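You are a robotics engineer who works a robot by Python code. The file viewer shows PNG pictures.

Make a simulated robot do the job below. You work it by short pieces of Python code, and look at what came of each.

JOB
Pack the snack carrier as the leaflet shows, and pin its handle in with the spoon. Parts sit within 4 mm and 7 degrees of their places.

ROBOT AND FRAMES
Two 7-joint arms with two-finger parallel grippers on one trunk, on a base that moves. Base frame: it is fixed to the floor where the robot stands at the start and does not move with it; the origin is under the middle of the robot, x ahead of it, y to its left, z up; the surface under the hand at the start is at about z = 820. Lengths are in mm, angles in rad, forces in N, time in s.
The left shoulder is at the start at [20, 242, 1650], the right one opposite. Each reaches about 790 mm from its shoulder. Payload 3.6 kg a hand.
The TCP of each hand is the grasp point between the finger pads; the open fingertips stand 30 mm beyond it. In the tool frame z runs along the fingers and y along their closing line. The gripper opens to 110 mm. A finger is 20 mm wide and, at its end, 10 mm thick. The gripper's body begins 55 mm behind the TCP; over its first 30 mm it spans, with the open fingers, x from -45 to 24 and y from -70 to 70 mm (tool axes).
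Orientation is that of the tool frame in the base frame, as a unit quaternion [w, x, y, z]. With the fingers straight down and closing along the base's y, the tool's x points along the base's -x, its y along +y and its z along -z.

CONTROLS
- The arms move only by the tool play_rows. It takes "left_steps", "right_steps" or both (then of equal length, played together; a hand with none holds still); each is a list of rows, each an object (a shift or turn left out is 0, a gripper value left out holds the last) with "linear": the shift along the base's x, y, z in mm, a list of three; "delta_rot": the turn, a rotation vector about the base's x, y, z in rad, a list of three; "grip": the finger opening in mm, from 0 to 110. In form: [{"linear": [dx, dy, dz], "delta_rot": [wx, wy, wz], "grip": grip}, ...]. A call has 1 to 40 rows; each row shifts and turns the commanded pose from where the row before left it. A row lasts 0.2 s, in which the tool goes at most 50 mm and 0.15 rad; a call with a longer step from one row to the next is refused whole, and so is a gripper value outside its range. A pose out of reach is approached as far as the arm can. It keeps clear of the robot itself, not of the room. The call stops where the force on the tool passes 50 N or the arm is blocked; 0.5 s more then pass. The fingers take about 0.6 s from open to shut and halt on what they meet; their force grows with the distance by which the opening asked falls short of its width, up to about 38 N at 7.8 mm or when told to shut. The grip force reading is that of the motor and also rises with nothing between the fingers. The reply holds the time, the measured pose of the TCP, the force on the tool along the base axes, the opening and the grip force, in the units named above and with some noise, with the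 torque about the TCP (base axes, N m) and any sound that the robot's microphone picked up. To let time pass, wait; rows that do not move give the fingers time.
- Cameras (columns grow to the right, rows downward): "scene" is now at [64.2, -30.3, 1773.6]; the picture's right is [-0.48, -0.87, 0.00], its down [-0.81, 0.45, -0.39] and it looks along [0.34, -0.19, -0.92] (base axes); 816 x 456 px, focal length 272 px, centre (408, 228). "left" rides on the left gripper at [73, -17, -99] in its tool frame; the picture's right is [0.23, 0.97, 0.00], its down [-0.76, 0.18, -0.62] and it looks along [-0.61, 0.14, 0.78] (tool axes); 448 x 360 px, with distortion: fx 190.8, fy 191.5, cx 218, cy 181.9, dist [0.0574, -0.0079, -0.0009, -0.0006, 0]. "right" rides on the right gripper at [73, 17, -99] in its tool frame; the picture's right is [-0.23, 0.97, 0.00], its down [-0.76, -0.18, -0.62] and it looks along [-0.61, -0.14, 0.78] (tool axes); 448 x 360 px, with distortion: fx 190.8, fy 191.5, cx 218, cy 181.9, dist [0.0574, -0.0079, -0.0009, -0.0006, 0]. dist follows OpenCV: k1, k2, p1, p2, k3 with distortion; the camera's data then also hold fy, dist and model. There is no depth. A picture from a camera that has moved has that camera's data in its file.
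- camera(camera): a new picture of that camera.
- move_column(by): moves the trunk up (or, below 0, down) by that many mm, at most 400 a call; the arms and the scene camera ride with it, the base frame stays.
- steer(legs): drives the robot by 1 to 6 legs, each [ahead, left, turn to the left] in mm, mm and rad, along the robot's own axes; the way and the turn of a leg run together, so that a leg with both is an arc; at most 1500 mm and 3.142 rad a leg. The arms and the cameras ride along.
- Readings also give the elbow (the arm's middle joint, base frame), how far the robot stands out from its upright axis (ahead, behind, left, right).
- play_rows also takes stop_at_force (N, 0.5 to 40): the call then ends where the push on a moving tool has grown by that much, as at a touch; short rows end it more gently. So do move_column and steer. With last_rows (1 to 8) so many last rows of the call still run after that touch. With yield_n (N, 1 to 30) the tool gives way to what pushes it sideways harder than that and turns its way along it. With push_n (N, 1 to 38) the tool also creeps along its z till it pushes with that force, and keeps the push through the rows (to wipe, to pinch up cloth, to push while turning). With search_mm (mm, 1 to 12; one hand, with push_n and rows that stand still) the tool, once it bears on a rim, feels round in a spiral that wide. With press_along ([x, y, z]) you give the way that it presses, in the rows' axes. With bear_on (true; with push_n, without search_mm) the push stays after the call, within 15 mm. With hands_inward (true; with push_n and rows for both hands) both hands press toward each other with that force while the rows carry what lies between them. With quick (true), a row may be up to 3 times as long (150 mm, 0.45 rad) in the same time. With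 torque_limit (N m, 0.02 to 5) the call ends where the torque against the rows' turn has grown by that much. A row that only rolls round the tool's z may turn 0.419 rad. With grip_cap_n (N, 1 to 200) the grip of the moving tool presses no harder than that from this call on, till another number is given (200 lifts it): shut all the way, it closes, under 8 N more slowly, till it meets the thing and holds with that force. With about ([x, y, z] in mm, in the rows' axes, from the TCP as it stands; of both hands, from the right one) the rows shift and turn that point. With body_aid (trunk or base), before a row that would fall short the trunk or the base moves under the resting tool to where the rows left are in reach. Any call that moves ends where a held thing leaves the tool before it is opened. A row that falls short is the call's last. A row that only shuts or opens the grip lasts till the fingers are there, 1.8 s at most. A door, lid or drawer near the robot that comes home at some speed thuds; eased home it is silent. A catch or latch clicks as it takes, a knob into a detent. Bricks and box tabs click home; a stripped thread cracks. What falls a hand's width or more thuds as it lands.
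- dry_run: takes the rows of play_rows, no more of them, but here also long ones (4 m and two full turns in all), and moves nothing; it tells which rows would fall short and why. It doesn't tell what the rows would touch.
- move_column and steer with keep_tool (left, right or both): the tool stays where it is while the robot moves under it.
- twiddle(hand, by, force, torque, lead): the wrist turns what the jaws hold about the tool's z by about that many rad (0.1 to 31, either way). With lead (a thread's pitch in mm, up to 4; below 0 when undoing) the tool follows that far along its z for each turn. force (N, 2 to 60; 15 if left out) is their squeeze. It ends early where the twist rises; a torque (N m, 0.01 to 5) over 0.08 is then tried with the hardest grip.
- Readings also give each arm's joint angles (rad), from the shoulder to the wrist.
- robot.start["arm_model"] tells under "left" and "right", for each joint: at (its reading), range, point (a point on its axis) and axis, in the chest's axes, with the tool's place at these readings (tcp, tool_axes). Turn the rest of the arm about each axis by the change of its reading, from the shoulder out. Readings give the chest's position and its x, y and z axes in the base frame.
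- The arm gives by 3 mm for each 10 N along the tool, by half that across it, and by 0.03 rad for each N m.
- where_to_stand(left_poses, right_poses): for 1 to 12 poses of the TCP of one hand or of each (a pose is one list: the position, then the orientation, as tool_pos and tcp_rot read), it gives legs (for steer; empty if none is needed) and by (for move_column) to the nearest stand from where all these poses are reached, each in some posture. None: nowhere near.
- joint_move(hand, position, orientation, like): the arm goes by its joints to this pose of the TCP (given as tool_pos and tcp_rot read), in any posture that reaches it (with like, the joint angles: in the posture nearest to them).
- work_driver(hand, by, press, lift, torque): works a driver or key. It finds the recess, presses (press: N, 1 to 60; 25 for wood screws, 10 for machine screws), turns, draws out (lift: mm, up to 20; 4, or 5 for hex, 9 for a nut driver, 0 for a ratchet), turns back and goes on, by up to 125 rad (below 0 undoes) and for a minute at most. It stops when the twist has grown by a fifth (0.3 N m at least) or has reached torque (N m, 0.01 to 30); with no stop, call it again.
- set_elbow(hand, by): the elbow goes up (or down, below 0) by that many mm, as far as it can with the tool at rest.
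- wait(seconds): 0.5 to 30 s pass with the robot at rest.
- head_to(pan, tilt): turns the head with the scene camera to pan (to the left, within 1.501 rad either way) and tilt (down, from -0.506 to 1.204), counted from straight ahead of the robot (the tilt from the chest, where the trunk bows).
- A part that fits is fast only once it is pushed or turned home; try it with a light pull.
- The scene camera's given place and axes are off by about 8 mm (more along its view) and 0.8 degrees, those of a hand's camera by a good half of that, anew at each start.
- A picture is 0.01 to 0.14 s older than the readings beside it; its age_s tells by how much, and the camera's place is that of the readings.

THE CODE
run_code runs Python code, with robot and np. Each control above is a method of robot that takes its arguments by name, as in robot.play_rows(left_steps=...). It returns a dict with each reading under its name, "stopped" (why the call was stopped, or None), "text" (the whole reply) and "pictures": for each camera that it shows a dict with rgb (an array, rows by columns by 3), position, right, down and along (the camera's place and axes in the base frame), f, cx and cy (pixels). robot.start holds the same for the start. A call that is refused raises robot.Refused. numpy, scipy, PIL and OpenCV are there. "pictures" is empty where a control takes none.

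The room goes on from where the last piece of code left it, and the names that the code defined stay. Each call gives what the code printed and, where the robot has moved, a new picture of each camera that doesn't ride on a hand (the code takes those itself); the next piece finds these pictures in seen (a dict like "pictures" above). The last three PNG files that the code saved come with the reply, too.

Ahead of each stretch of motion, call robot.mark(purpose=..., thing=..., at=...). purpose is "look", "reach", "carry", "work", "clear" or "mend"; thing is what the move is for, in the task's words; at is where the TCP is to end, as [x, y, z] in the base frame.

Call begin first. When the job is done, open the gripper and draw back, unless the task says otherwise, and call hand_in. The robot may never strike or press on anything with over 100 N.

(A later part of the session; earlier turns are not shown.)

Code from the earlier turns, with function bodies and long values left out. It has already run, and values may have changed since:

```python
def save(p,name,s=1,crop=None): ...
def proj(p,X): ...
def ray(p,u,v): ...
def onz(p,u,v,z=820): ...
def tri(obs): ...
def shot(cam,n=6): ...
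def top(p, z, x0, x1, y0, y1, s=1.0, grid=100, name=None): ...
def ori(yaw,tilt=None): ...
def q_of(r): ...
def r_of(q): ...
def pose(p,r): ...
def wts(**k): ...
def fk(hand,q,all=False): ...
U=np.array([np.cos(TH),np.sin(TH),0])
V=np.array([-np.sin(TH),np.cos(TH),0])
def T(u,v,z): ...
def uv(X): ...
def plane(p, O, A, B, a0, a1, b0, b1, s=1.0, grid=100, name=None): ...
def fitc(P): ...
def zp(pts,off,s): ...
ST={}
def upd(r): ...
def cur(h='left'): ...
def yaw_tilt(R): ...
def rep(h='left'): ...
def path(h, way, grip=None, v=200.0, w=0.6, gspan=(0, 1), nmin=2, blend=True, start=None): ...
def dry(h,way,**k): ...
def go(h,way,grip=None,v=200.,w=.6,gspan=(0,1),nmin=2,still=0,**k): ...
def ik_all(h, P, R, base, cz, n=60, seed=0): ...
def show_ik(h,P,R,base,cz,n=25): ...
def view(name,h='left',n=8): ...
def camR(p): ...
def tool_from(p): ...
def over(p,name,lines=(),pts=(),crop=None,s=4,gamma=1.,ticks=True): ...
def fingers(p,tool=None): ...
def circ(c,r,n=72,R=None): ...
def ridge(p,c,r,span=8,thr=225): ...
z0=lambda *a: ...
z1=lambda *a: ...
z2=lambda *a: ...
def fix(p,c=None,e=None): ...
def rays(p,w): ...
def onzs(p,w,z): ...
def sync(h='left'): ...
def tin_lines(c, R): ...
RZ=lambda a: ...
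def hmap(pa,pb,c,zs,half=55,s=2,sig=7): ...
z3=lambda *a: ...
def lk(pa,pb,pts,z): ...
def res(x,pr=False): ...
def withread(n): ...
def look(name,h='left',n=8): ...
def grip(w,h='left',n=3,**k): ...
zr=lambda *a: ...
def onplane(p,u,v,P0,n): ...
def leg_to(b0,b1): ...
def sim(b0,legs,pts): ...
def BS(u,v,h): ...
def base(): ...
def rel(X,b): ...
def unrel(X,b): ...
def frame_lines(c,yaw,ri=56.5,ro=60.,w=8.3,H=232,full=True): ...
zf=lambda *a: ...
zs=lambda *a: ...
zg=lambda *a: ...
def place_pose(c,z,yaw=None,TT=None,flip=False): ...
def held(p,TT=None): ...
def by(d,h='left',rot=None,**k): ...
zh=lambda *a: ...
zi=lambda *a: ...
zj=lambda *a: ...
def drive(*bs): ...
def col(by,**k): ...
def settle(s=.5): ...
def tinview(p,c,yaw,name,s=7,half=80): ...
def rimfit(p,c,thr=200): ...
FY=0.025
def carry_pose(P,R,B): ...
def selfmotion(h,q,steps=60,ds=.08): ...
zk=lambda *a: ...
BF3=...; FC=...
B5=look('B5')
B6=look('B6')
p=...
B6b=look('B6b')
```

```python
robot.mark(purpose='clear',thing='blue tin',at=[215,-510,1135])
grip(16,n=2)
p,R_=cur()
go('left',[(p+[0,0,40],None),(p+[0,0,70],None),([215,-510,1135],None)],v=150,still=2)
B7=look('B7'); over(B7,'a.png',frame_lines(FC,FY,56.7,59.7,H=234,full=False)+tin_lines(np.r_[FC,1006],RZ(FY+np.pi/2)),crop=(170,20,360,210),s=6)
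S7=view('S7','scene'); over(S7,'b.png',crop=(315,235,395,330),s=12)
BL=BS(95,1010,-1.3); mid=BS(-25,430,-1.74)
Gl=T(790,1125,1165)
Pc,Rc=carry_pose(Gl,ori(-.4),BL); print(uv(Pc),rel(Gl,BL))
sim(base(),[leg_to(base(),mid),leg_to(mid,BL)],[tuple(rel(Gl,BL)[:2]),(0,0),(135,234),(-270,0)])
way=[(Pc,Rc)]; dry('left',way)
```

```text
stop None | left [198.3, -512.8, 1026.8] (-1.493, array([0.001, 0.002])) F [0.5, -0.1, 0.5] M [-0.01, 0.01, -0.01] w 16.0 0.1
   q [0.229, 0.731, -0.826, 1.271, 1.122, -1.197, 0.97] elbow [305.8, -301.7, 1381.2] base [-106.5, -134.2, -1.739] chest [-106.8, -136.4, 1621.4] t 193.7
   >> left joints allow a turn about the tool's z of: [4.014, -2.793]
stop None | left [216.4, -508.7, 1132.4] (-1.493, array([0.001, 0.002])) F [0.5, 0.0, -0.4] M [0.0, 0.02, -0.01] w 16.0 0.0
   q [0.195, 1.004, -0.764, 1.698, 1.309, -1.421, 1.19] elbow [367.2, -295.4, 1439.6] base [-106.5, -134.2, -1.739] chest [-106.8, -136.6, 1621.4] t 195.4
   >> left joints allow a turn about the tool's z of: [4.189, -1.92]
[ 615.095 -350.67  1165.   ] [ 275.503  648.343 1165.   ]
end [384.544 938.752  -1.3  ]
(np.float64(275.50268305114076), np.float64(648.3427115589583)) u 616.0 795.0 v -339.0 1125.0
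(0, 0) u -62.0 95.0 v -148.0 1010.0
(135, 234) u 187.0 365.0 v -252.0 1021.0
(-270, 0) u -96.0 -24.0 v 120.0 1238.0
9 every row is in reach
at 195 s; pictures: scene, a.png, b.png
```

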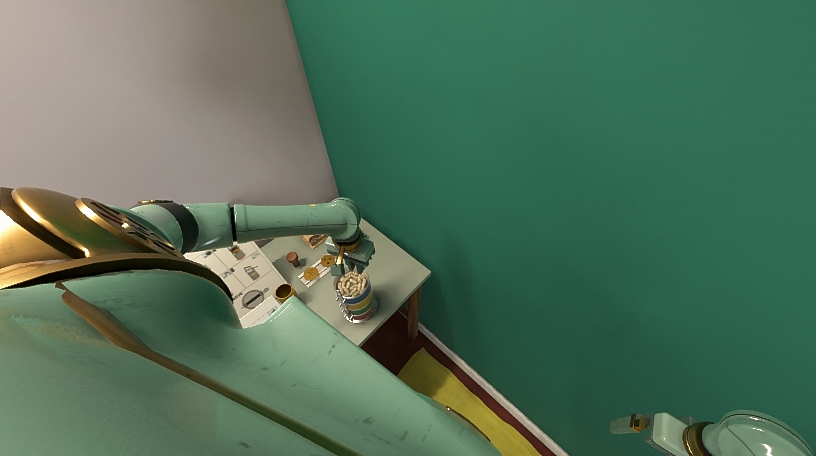

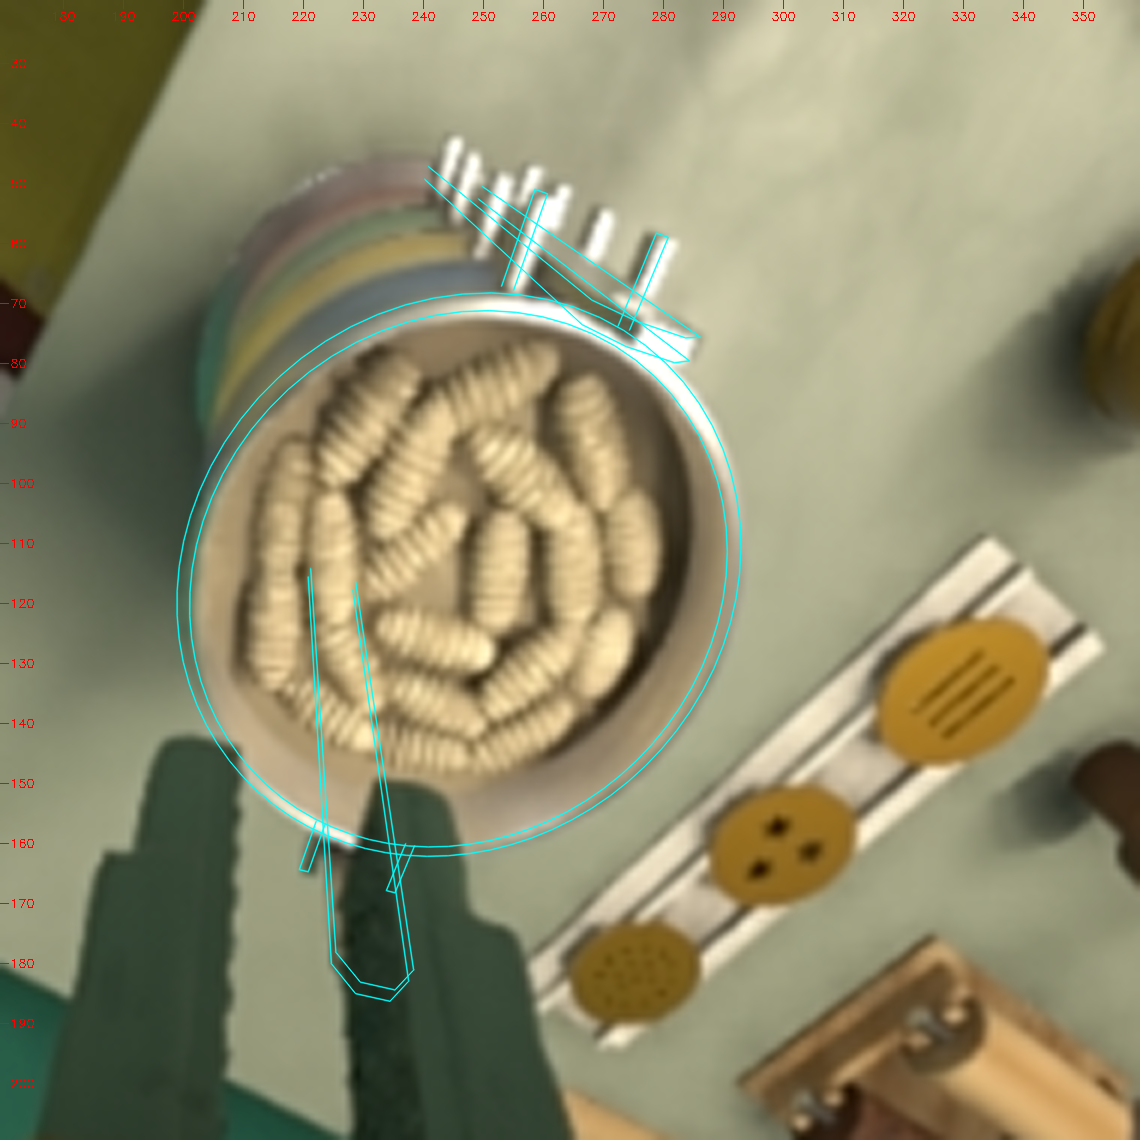

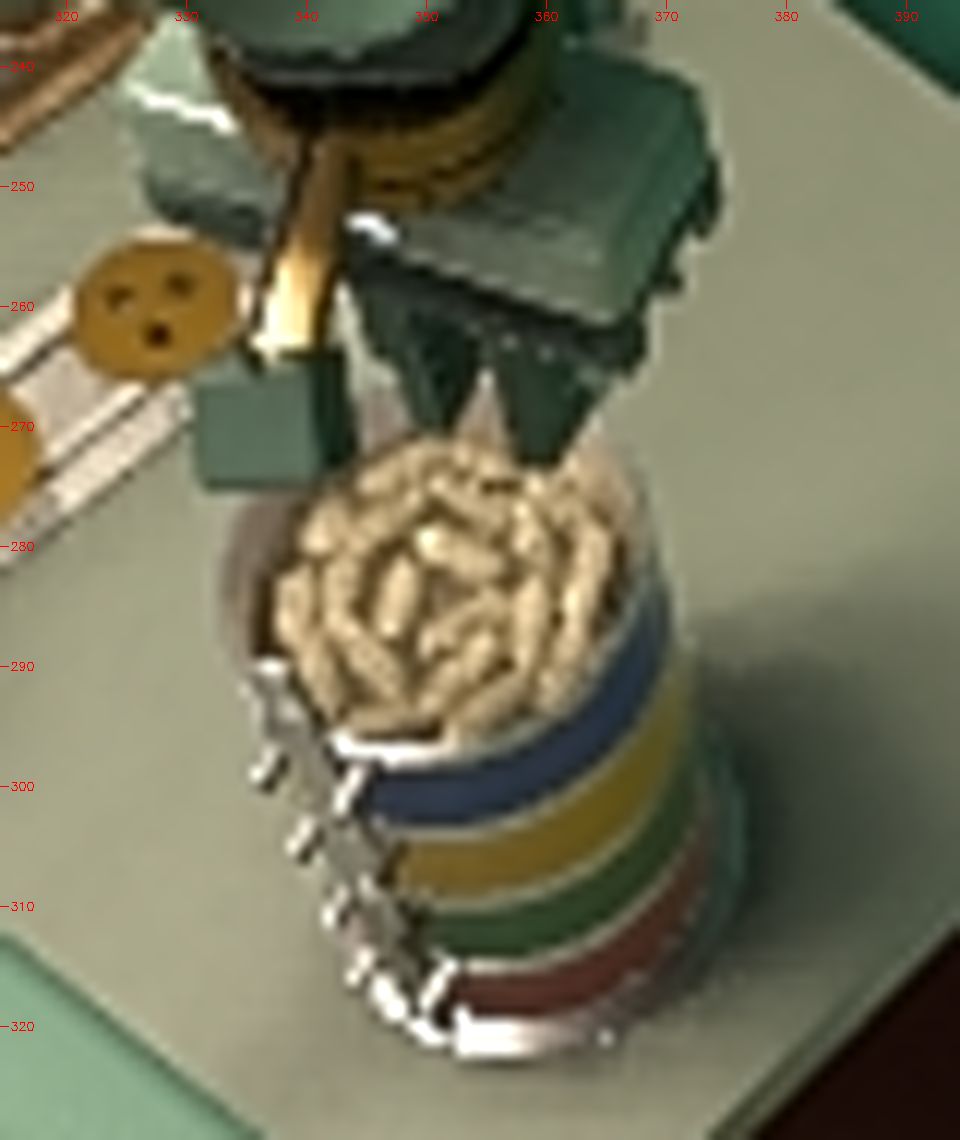

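```python
robot.mark(purpose='reach',thing='lid',at=T(815,1125,860).tolist())
go('left',way,grip=40,w=.7)
drive(mid,BL); print(uv(cur()[0]),uv(np.r_[base()[:2],0]))
D1=look('D1'); plane(D1,[0,0,826],U,V,680,940,980,1300,4,50,'a.png')
```

```text
stop None | left [484.7, -513.9, 1165.2] (-0.8361, array([-0.01 , -0.002])) F [0.0, 0.0, 0.0] M [-0.03, -0.03, 0.0] w 39.9 0.0
   q [0.103, 1.239, -0.562, 1.059, 1.819, -1.203, 0.853] elbow [408.5, -278.0, 1508.8] base [-106.5, -134.2, -1.739] chest [-106.6, -137.5, 1621.4] t 197.6
   >> left joints allow a turn about the tool's z of: [3.84, -2.094]
stop None | left [1080.4, 836.4, 1166.0] (-0.4007, array([-0.005, -0.003])) F [-0.2, -0.5, -0.4] M [0.0, 0.03, -0.03] w 39.9 0.0
   q [0.098, 1.244, -0.562, 1.068, 1.815, -1.197, 0.859] elbow [910.9, 1015.4, 1507.7] base [384.5, 930.4, -1.301] chest [385.6, 927.9, 1620.5] t 205.8
[ 790.554 1114.385 1166.   ] [  97.386 1001.998    0.   ]
at 206 s; pictures: scene, a.png
```

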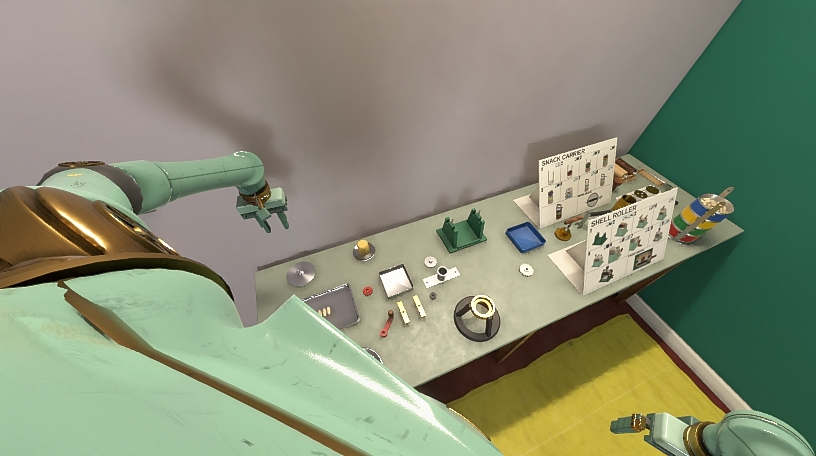

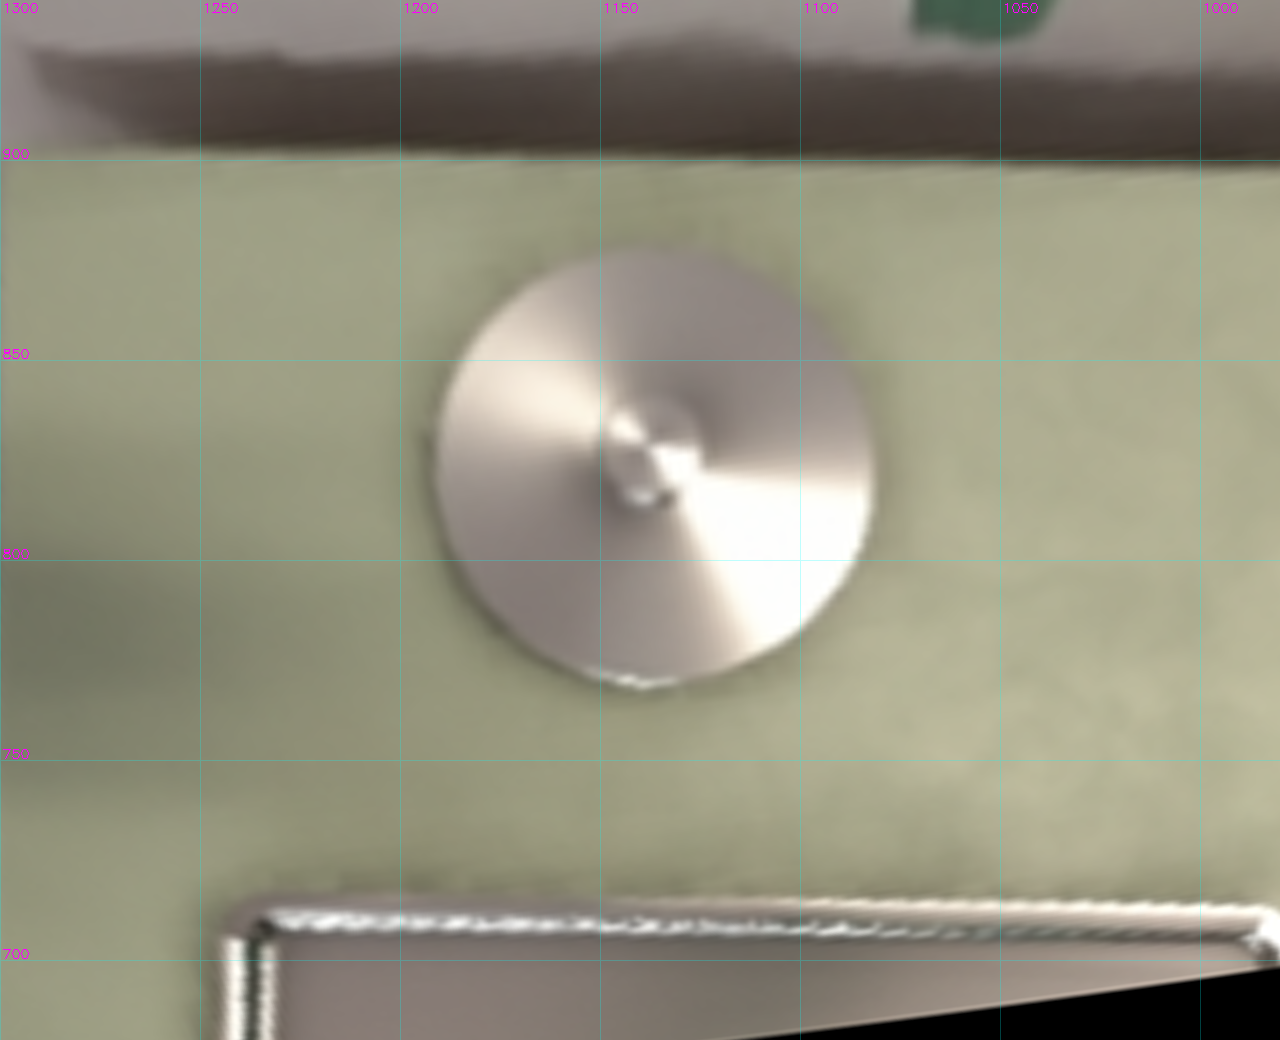

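```python
cl=T(823.5,1136.3,826)
go('left',[([cl[0],cl[1],1166],ori(-.4,[.002,-.003,0]))],v=100)
col(-278); settle()
D2=look('D2'); over(D2,'a.png',crop=(150,70,300,200),s=9)
plane(D2,cl,U,V,-70,70,-70,70,7,10,'b.png'); print(uv(D2['position']))
```

```text
stop None | left [1116.7, 850.5, 1165.0] (-0.4007, array([ 0.006, -0.001])) F [-0.3, 0.3, -0.7] M [0.0, -0.03, -0.03] w 39.9 0.0
   q [0.209, 1.171, -0.538, 0.827, 1.82, -1.271, 0.688] elbow [904.6, 998.3, 1493.0] base [384.5, 930.2, -1.301] chest [386.5, 928.9, 1619.3] t 207.7
   >> left joints allow a turn about the tool's z of: [3.665, -2.269]
stop None | left [1117.3, 849.4, 888.6] (-0.4026, array([ 0.002, -0.   ])) F [0.3, -0.2, 0.3] M [0.02, -0.03, 0.01] w 39.9 0.1
   q [0.077, 1.159, -0.291, 0.902, 1.751, -1.323, 0.714] elbow [907.2, 1004.6, 1208.6] base [384.5, 930.2, -1.301] chest [390.4, 912.9, 1341.4] t 211.6
settled [1118.1, 850.1, 888.8] (-0.3987, array([ 0.002, -0.   ])) [0.7, 0.3, -0.7] [-0.03, 0.0, -0.02] 39.9
[ 746.702 1127.571  985.717]
at 212 s; pictures: scene, a.png, b.png
```

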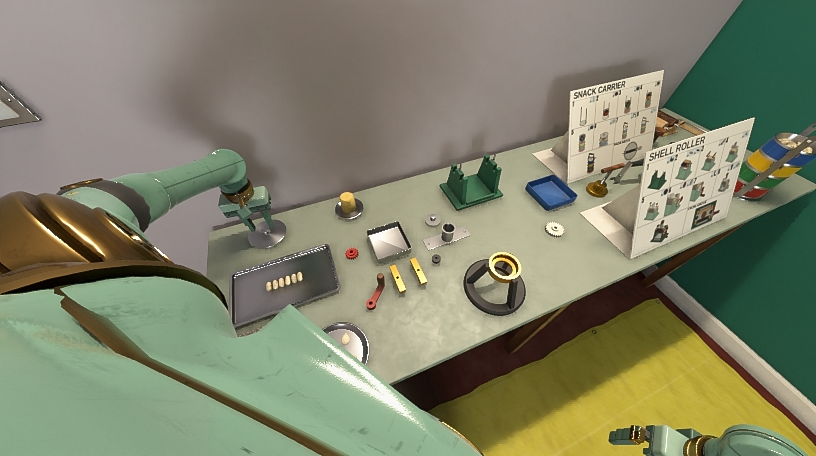

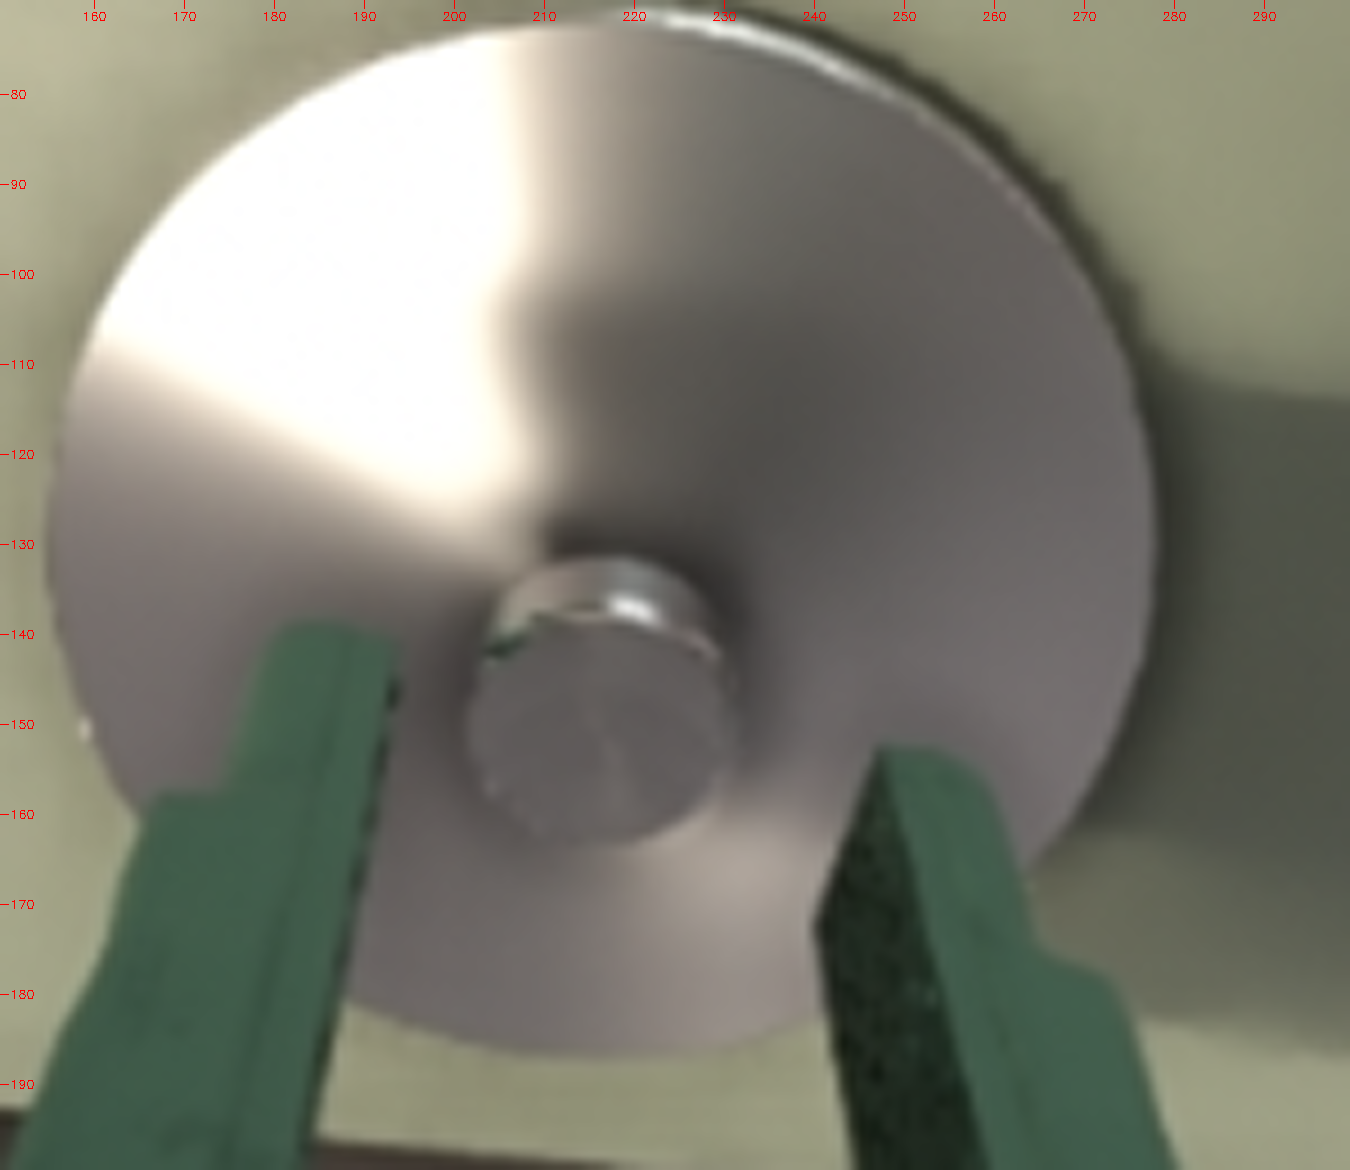

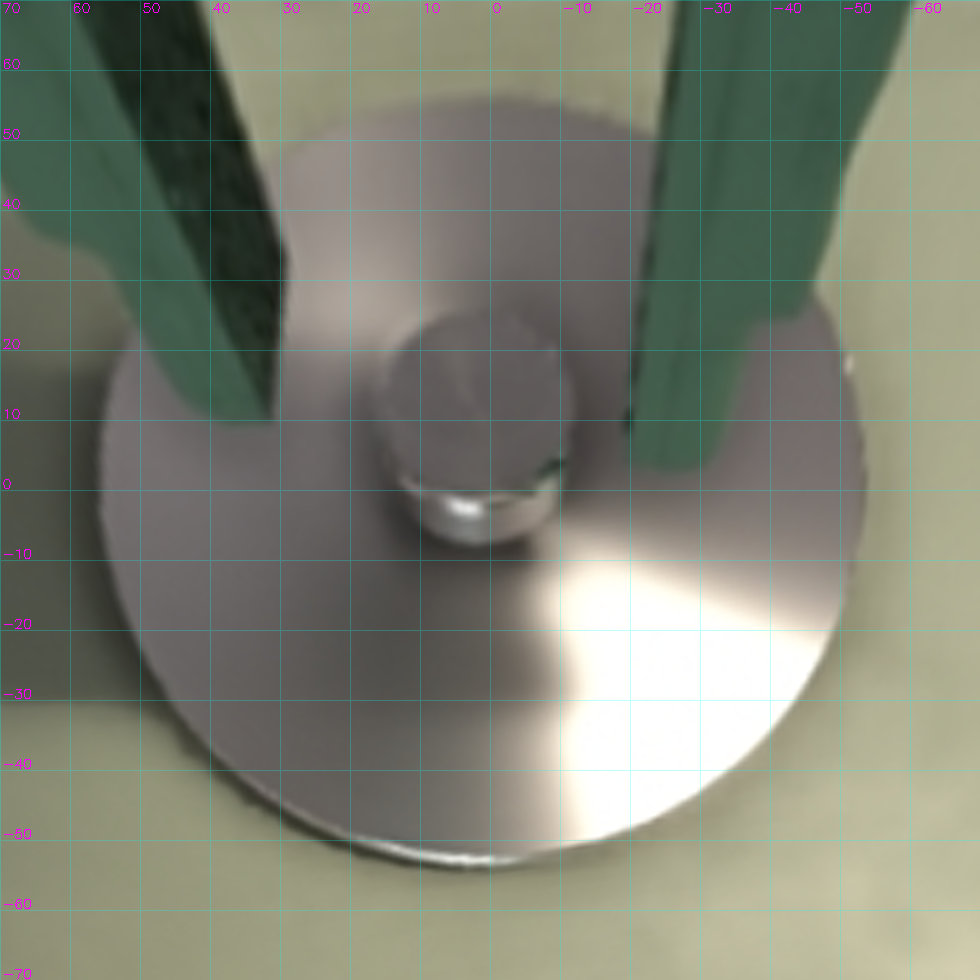

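```python
cl=cl+T(2.3,1.1,-1)
G=np.array([cl[0],cl[1],859.])
if 'every row' in dry('left',[(G,None)]):
    go('left',[(G,None)],v=24,stop_at_force=3.5,still=1)
    D3=look('D3'); plane(D3,cl,U,V,-70,70,-70,70,6,10,'a.png'); print(G)
    grip(0)
    D4=look('D4'); plane(D4,cl,U,V,-70,70,-70,70,6,10,'b.png')
```

```text
3 every row is in reach
stop None | left [1118.9, 848.1, 859.8] (-0.3987, array([0., 0.])) F [0.2, 0.1, 3.9] M [-0.02, 0.03, -0.02] w 39.9 0.0
   q [0.209, 1.052, -0.326, 0.721, 1.672, -1.302, 0.606] elbow [899.1, 976.5, 1184.2] base [384.5, 930.2, -1.301] chest [390.1, 912.9, 1341.7] t 214.1
   >> left joints allow a turn about the tool's z of: [3.491, -2.269]
[1120.815  848.174  859.   ]
stop stopped in row 1 (left hand): the force on the tool passed its limit at 60 N (the readings are from after the stop); the commanded pose is now the measured one | left [1118.9, 848.1, 859.8] (-0.3987, array([-0.002, -0.002])) F [0.1, -0.2, -0.2] M [0.04, -0.01, 0.03] w 28.4 0.1
   q [0.213, 1.051, -0.326, 0.716, 1.674, -1.309, 0.604] elbow [898.4, 977.3, 1185.0] base [384.5, 930.3, -1.301] chest [390.3, 912.9, 1341.6] t 214.9
   >> left joints allow a turn about the tool's z of: [3.491, -2.269]
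   >> stops so far: 1, the hardest at 60 N
   >> stopped in row 1 (left hand): the force on the tool passed its limit at 60 N (the readings are from after the stop); the commanded pose is now the measured one
at 215 s; hardest force stop 60 N; pictures: scene, a.png, b.png
```

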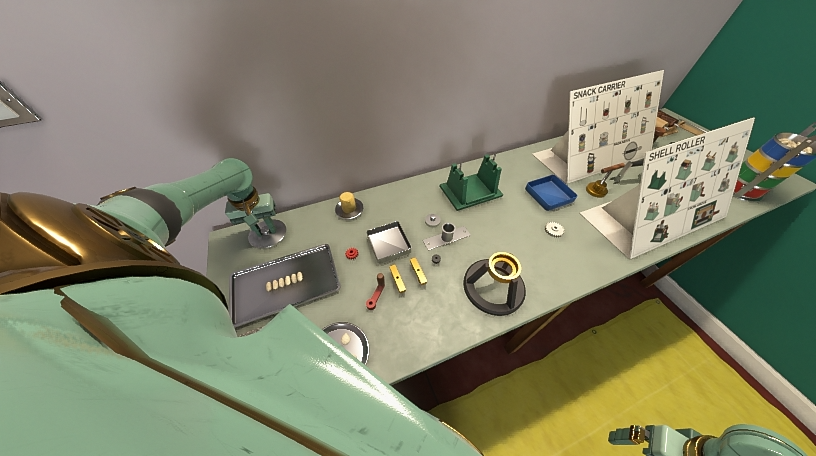

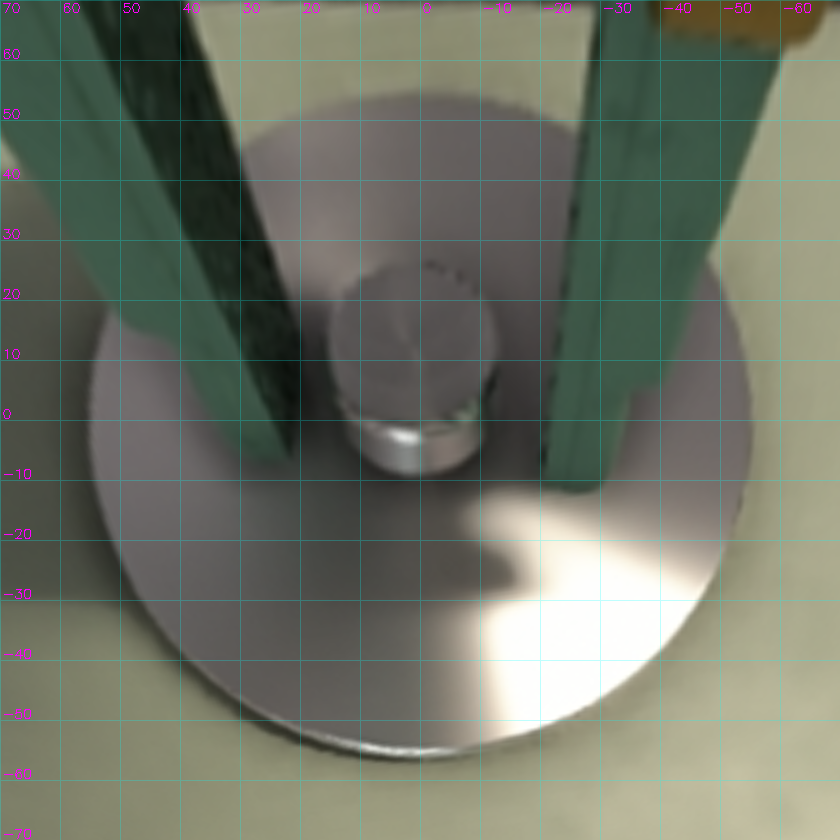

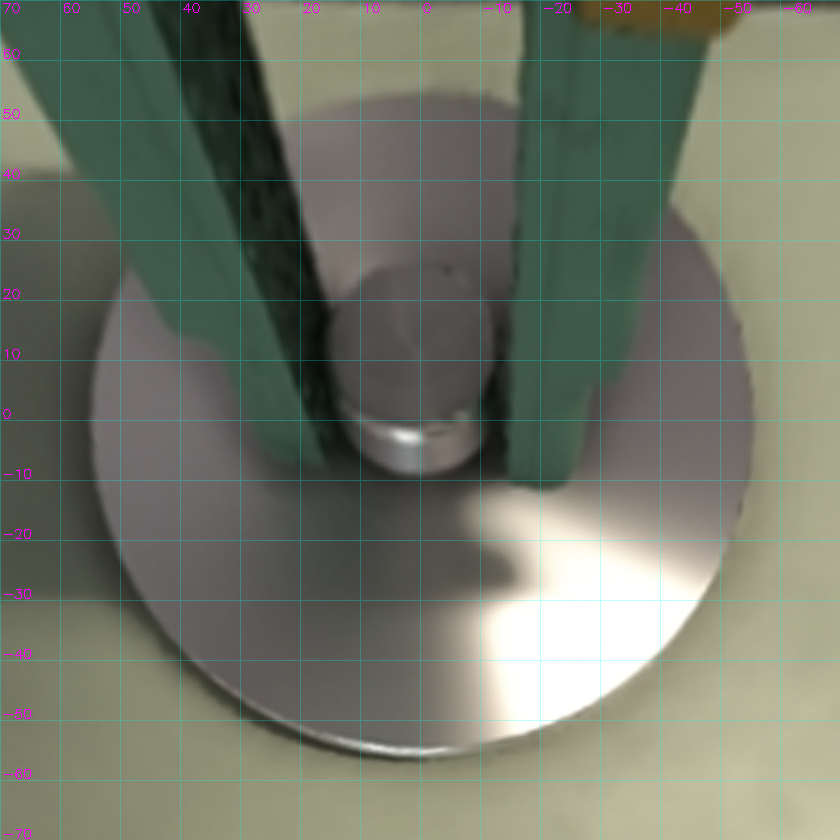

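```python
robot.mark(purpose='mend',thing='lid',at=[1120.5,848,863])
r=upd(robot.play_rows(left_steps=[{'linear':[0.8,0,1.8]},{'linear':[0.8,0,1.6]},{'linear':[0,0,0]},{'linear':[0,0,0]}])); rep()
if ST['left_tool_pos'][2]>862:
    grip(12)
    D5=look('D5'); plane(D5,cl,U,V,-70,70,-70,70,6,10,'a.png')
```

```text
stop None | left [1120.8, 848.3, 862.4] (-0.3987, array([-0.002, -0.002])) F [-0.2, -0.6, -0.2] M [0.05, -0.01, -0.02] w 28.4 0.1
   q [0.215, 1.056, -0.323, 0.719, 1.677, -1.316, 0.607] elbow [897.5, 975.7, 1186.1] base [384.5, 930.2, -1.301] chest [390.5, 912.9, 1341.6] t 216.1
   >> left joints allow a turn about the tool's z of: [3.491, -2.269]
   >> stops so far: 1, the hardest at 60 N
stop None | left [1121.1, 848.3, 862.5] (-0.3987, array([-0.004,  0.001])) F [-0.1, -0.8, 0.2] M [-0.05, 0.0, 0.0] w 24.9 37.9
   q [0.218, 1.056, -0.323, 0.714, 1.677, -1.318, 0.604] elbow [896.8, 977.8, 1184.5] base [384.5, 930.2, -1.301] chest [390.4, 912.9, 1341.6] t 217.0
   >> left joints allow a turn about the tool's z of: [3.491, -2.269]
   >> stops so far: 1, the hardest at 60 N
at 217 s; pictures: scene, a.png
```

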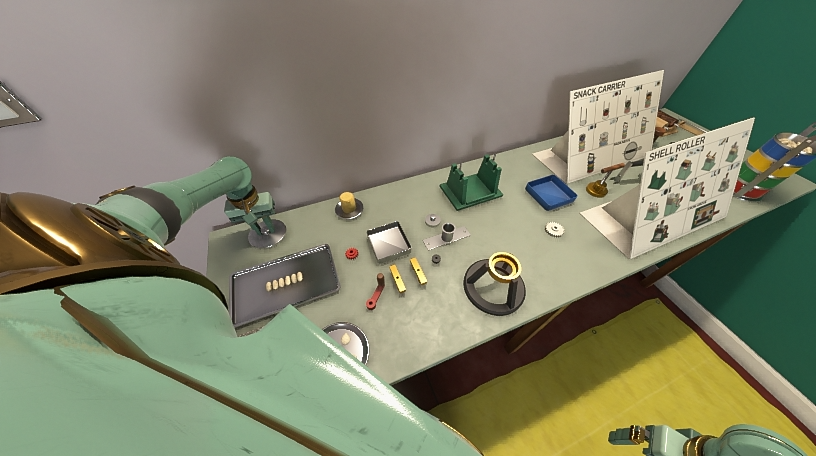

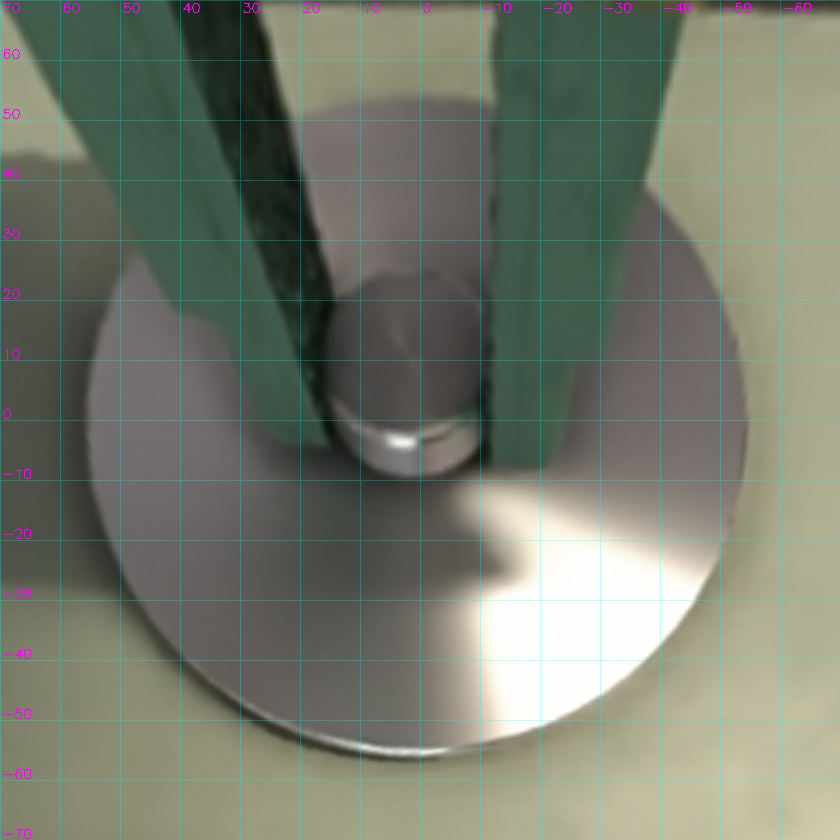

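```python
cl=cl+T(-.3,.6,0); a,b=D5['tool']; LID_T=b.inv().apply(cl-a); print(LID_T)
robot.mark(purpose='carry',thing='lid',at=[251,-509,1046])
col(285)
FC=np.array([251.3,-508.6]); Rp=ori(-.5); Pp=np.r_[FC,1142]-Rp.apply(LID_T)
Pc,Rc=carry_pose(Pp,Rp,BF3); mid=BS(-45,430,-1.75); print(uv(Pc))
if 'every row' in dry('left',[(Pc,Rc)]) and ST['left_width']>20:
    go('left',[(Pc,Rc)])
    drive(mid,BF3)
    go('left',[(np.r_[FC,1072]-Rp.apply(LID_T),Rp)],v=80,still=3)
    D6=look('D6'); a,b=D6['tool']; lc=a+b.apply(LID_T); print(lc)
    over(D6,'a.png',frame_lines(FC,FY,56.7,59.7,H=234,full=False)+tin_lines(np.r_[FC,1006.5],RZ(FY+np.pi/2))+[circ(lc,55,R=b)],crop=(120,60,320,220),s=7)
```

```text
[ 0.427  0.368 37.502]
stop None | left [1121.3, 846.6, 1146.7] (-0.3987, array([-0.004,  0.001])) F [-0.6, -0.3, -0.7] M [0.01, -0.03, -0.01] w 24.9 37.4
   q [0.258, 0.941, -0.087, 0.621, 1.44, -1.435, 0.576] elbow [883.4, 966.4, 1454.0] base [384.5, 930.2, -1.301] chest [386.5, 929.2, 1625.7] t 221.2
   >> stops so far: 1, the hardest at 60 N
[ 616.559  981.066 1179.502]
9 every row is in reach
stop None | left [874.2, 762.4, 1180.6] (-0.052, array([0.002, 0.002])) F [0.1, 0.4, -0.4] M [0.02, -0.03, 0.0] w 24.9 37.8
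   q [-0.159, 0.942, -0.197, 1.812, 1.375, -1.688, 2.073] elbow [863.5, 1044.2, 1436.1] base [384.5, 930.3, -1.301] chest [386.4, 928.7, 1626.9] t 223.5
   >> left joints allow a turn about the tool's z of: [5.061, -1.745]
   >> stops so far: 1, the hardest at 60 N
stop None | left [248.3, -511.8, 1179.6] (-0.5055, array([0.006, 0.   ])) F [-0.6, -0.3, -1.0] M [-0.01, 0.05, 0.0] w 24.9 38.0
   q [-0.155, 0.941, -0.199, 1.805, 1.374, -1.686, 2.07] elbow [359.8, -255.6, 1434.0] base [-120.5, -147.7, -1.754] chest [-118.7, -147.4, 1628.6] t 235.0
   >> stops so far: 1, the hardest at 60 N
stop None | left [253.3, -512.1, 1110.3] (-0.4948, array([-0.003, -0.003])) F [0.6, -0.7, -0.9] M [0.05, 0.01, 0.01] w 24.9 38.0
   q [-0.113, 0.806, -0.258, 1.569, 1.21, -1.51, 1.88] elbow [330.8, -252.4, 1404.3] base [-120.5, -147.6, -1.754] chest [-118.6, -146.6, 1628.0] t 237.6
   >> left joints allow a turn about the tool's z of: [4.887, -1.92]
   >> stops so far: 1, the hardest at 60 N
[ 252.989 -511.7   1072.797]
at 238 s; pictures: scene, a.png
```

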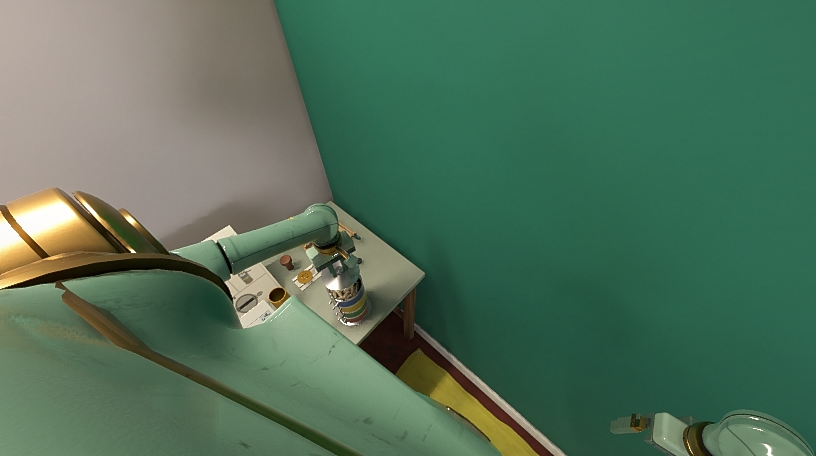

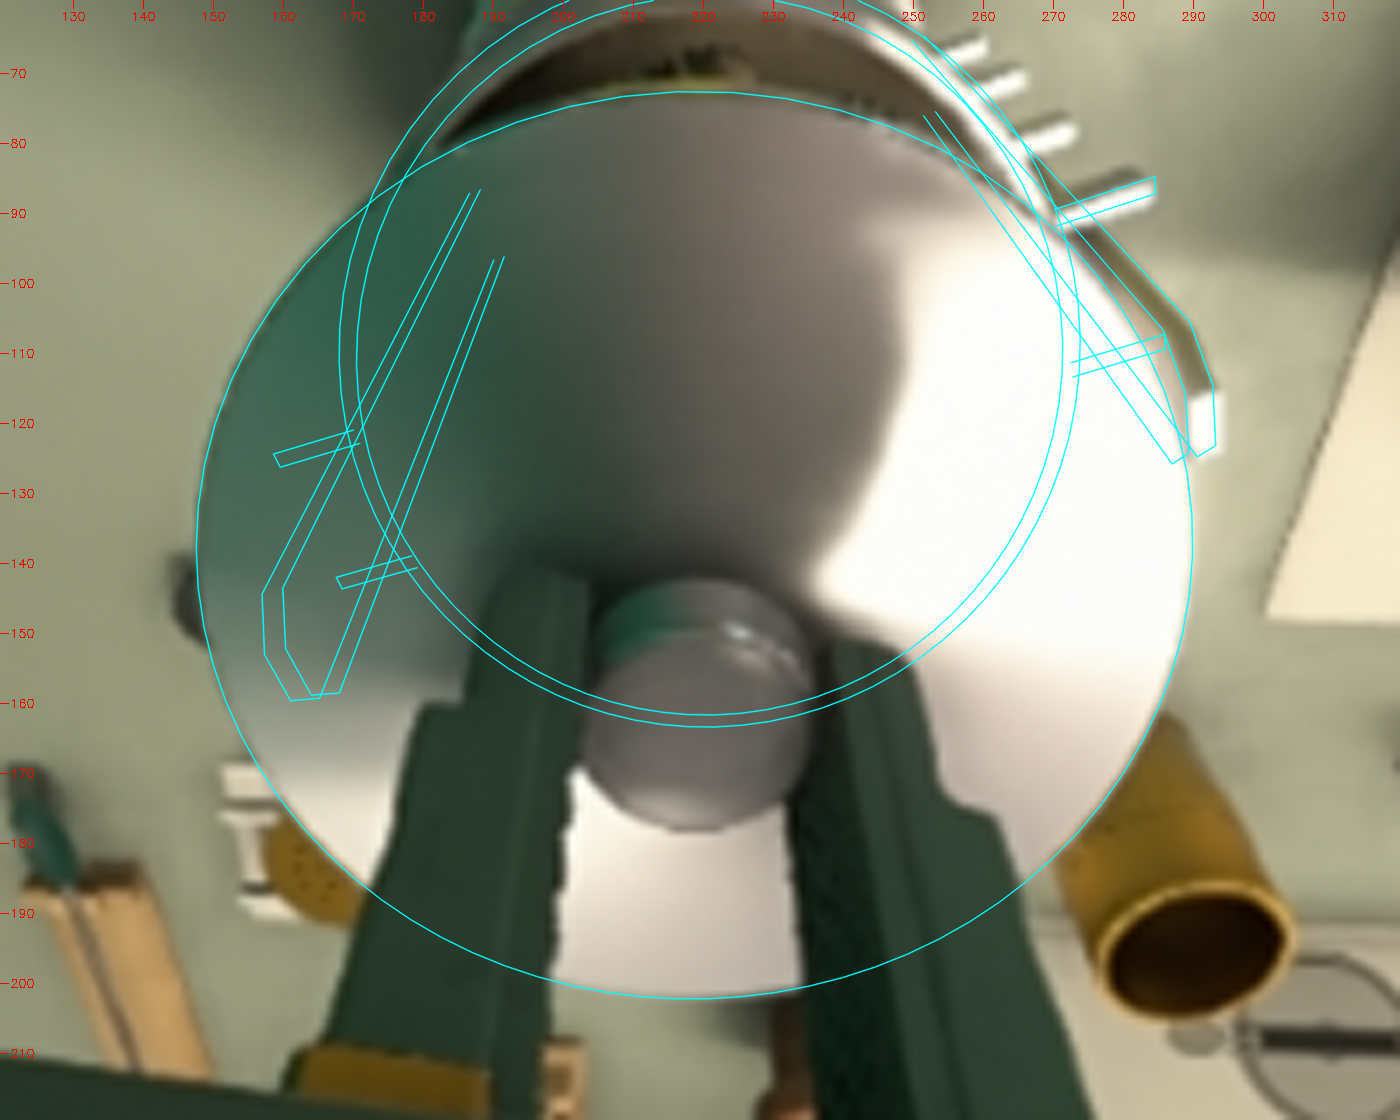

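```python
tgt=np.array([251.7,-508.6]); p,_=cur()
go('left',[(p+[*(tgt-lc[:2]),-9],None)],v=25,still=2)
a,b=cur(); lc=a+b.apply(LID_T); print(lc)
if np.linalg.norm(lc[:2]-tgt)<1.6:
    go('left',[(a+[*(.6*(tgt-lc[:2])),-4],None),(a+[*(.6*(tgt-lc[:2])),1018-lc[2]],None)],v=22,stop_at_force=3.5,still=1)
D7=look('D7'); a,b=D7['tool']; lc=a+b.apply(LID_T); print(lc)
over(D7,'a.png',frame_lines(lc[:2],FY,56.7,59.7,H=234,full=False)+tin_lines(np.r_[lc[:2],1006.5],RZ(FY+np.pi/2))+[circ(lc,55,R=b)],crop=(110,50,340,220),s=6)
```

```text
stop None | left [251.8, -507.0, 1100.7] (-0.4948, array([-0.003, -0.003])) F [0.6, 0.1, -1.8] M [0.0, -0.01, 0.0] w 24.9 38.0
   q [-0.113, 0.789, -0.267, 1.548, 1.187, -1.485, 1.866] elbow [327.4, -250.6, 1398.5] base [-120.5, -147.6, -1.754] chest [-118.6, -146.6, 1628.0] t 238.8
   >> left joints allow a turn about the tool's z of: [4.887, -1.92]
   >> stops so far: 1, the hardest at 60 N
[ 251.489 -506.6   1063.197]
[ 251.489 -506.6   1063.197]
at 239 s; pictures: scene, a.png
```

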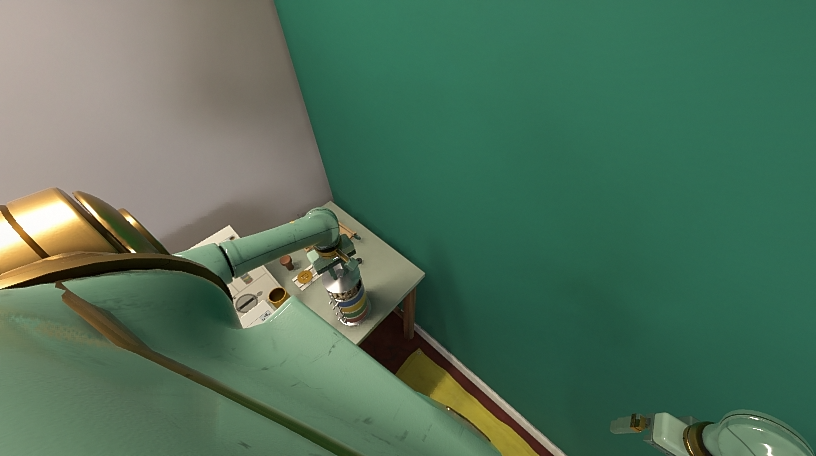

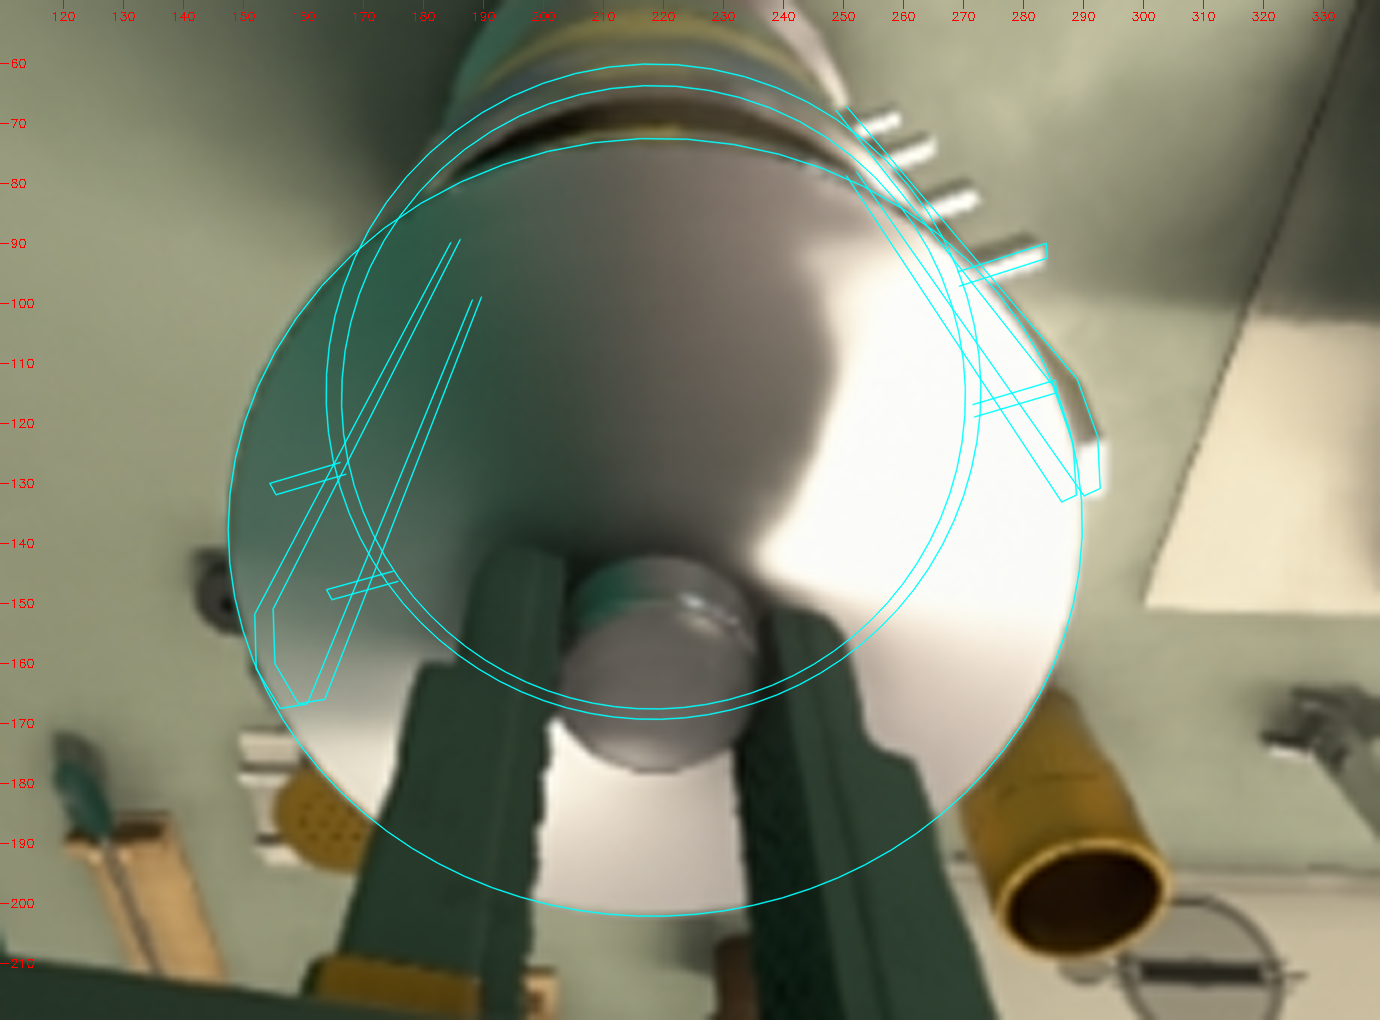

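```python
a,_=cur()
go('left',[(a+[.7,0,-4],None),(a+[.7,0,1018-lc[2]],None)],v=22,stop_at_force=3.5,still=1)
D8=look('D8'); a,b=D8['tool']; lc=a+b.apply(LID_T); print(lc)
over(D8,'a.png',frame_lines(lc[:2],FY,56.7,59.7,H=234,full=False)+tin_lines(np.r_[lc[:2],1006.5],RZ(FY+np.pi/2)),crop=(100,50,340,220),s=6)
```

```text
stop None | left [252.5, -509.5, 1055.5] (-0.4948, array([-0.003, -0.003])) F [-0.6, 0.9, -1.0] M [-0.02, 0.0, 0.04] w 24.9 38.2
   q [-0.058, 0.702, -0.307, 1.36, 1.098, -1.36, 1.738] elbow [304.3, -258.6, 1380.5] base [-120.5, -147.6, -1.754] chest [-118.7, -146.6, 1628.0] t 241.6
   >> left joints allow a turn about the tool's z of: [4.887, -2.094]
   >> stops so far: 1, the hardest at 60 N
[ 252.189 -509.1   1017.997]
at 242 s; pictures: scene, a.png
```

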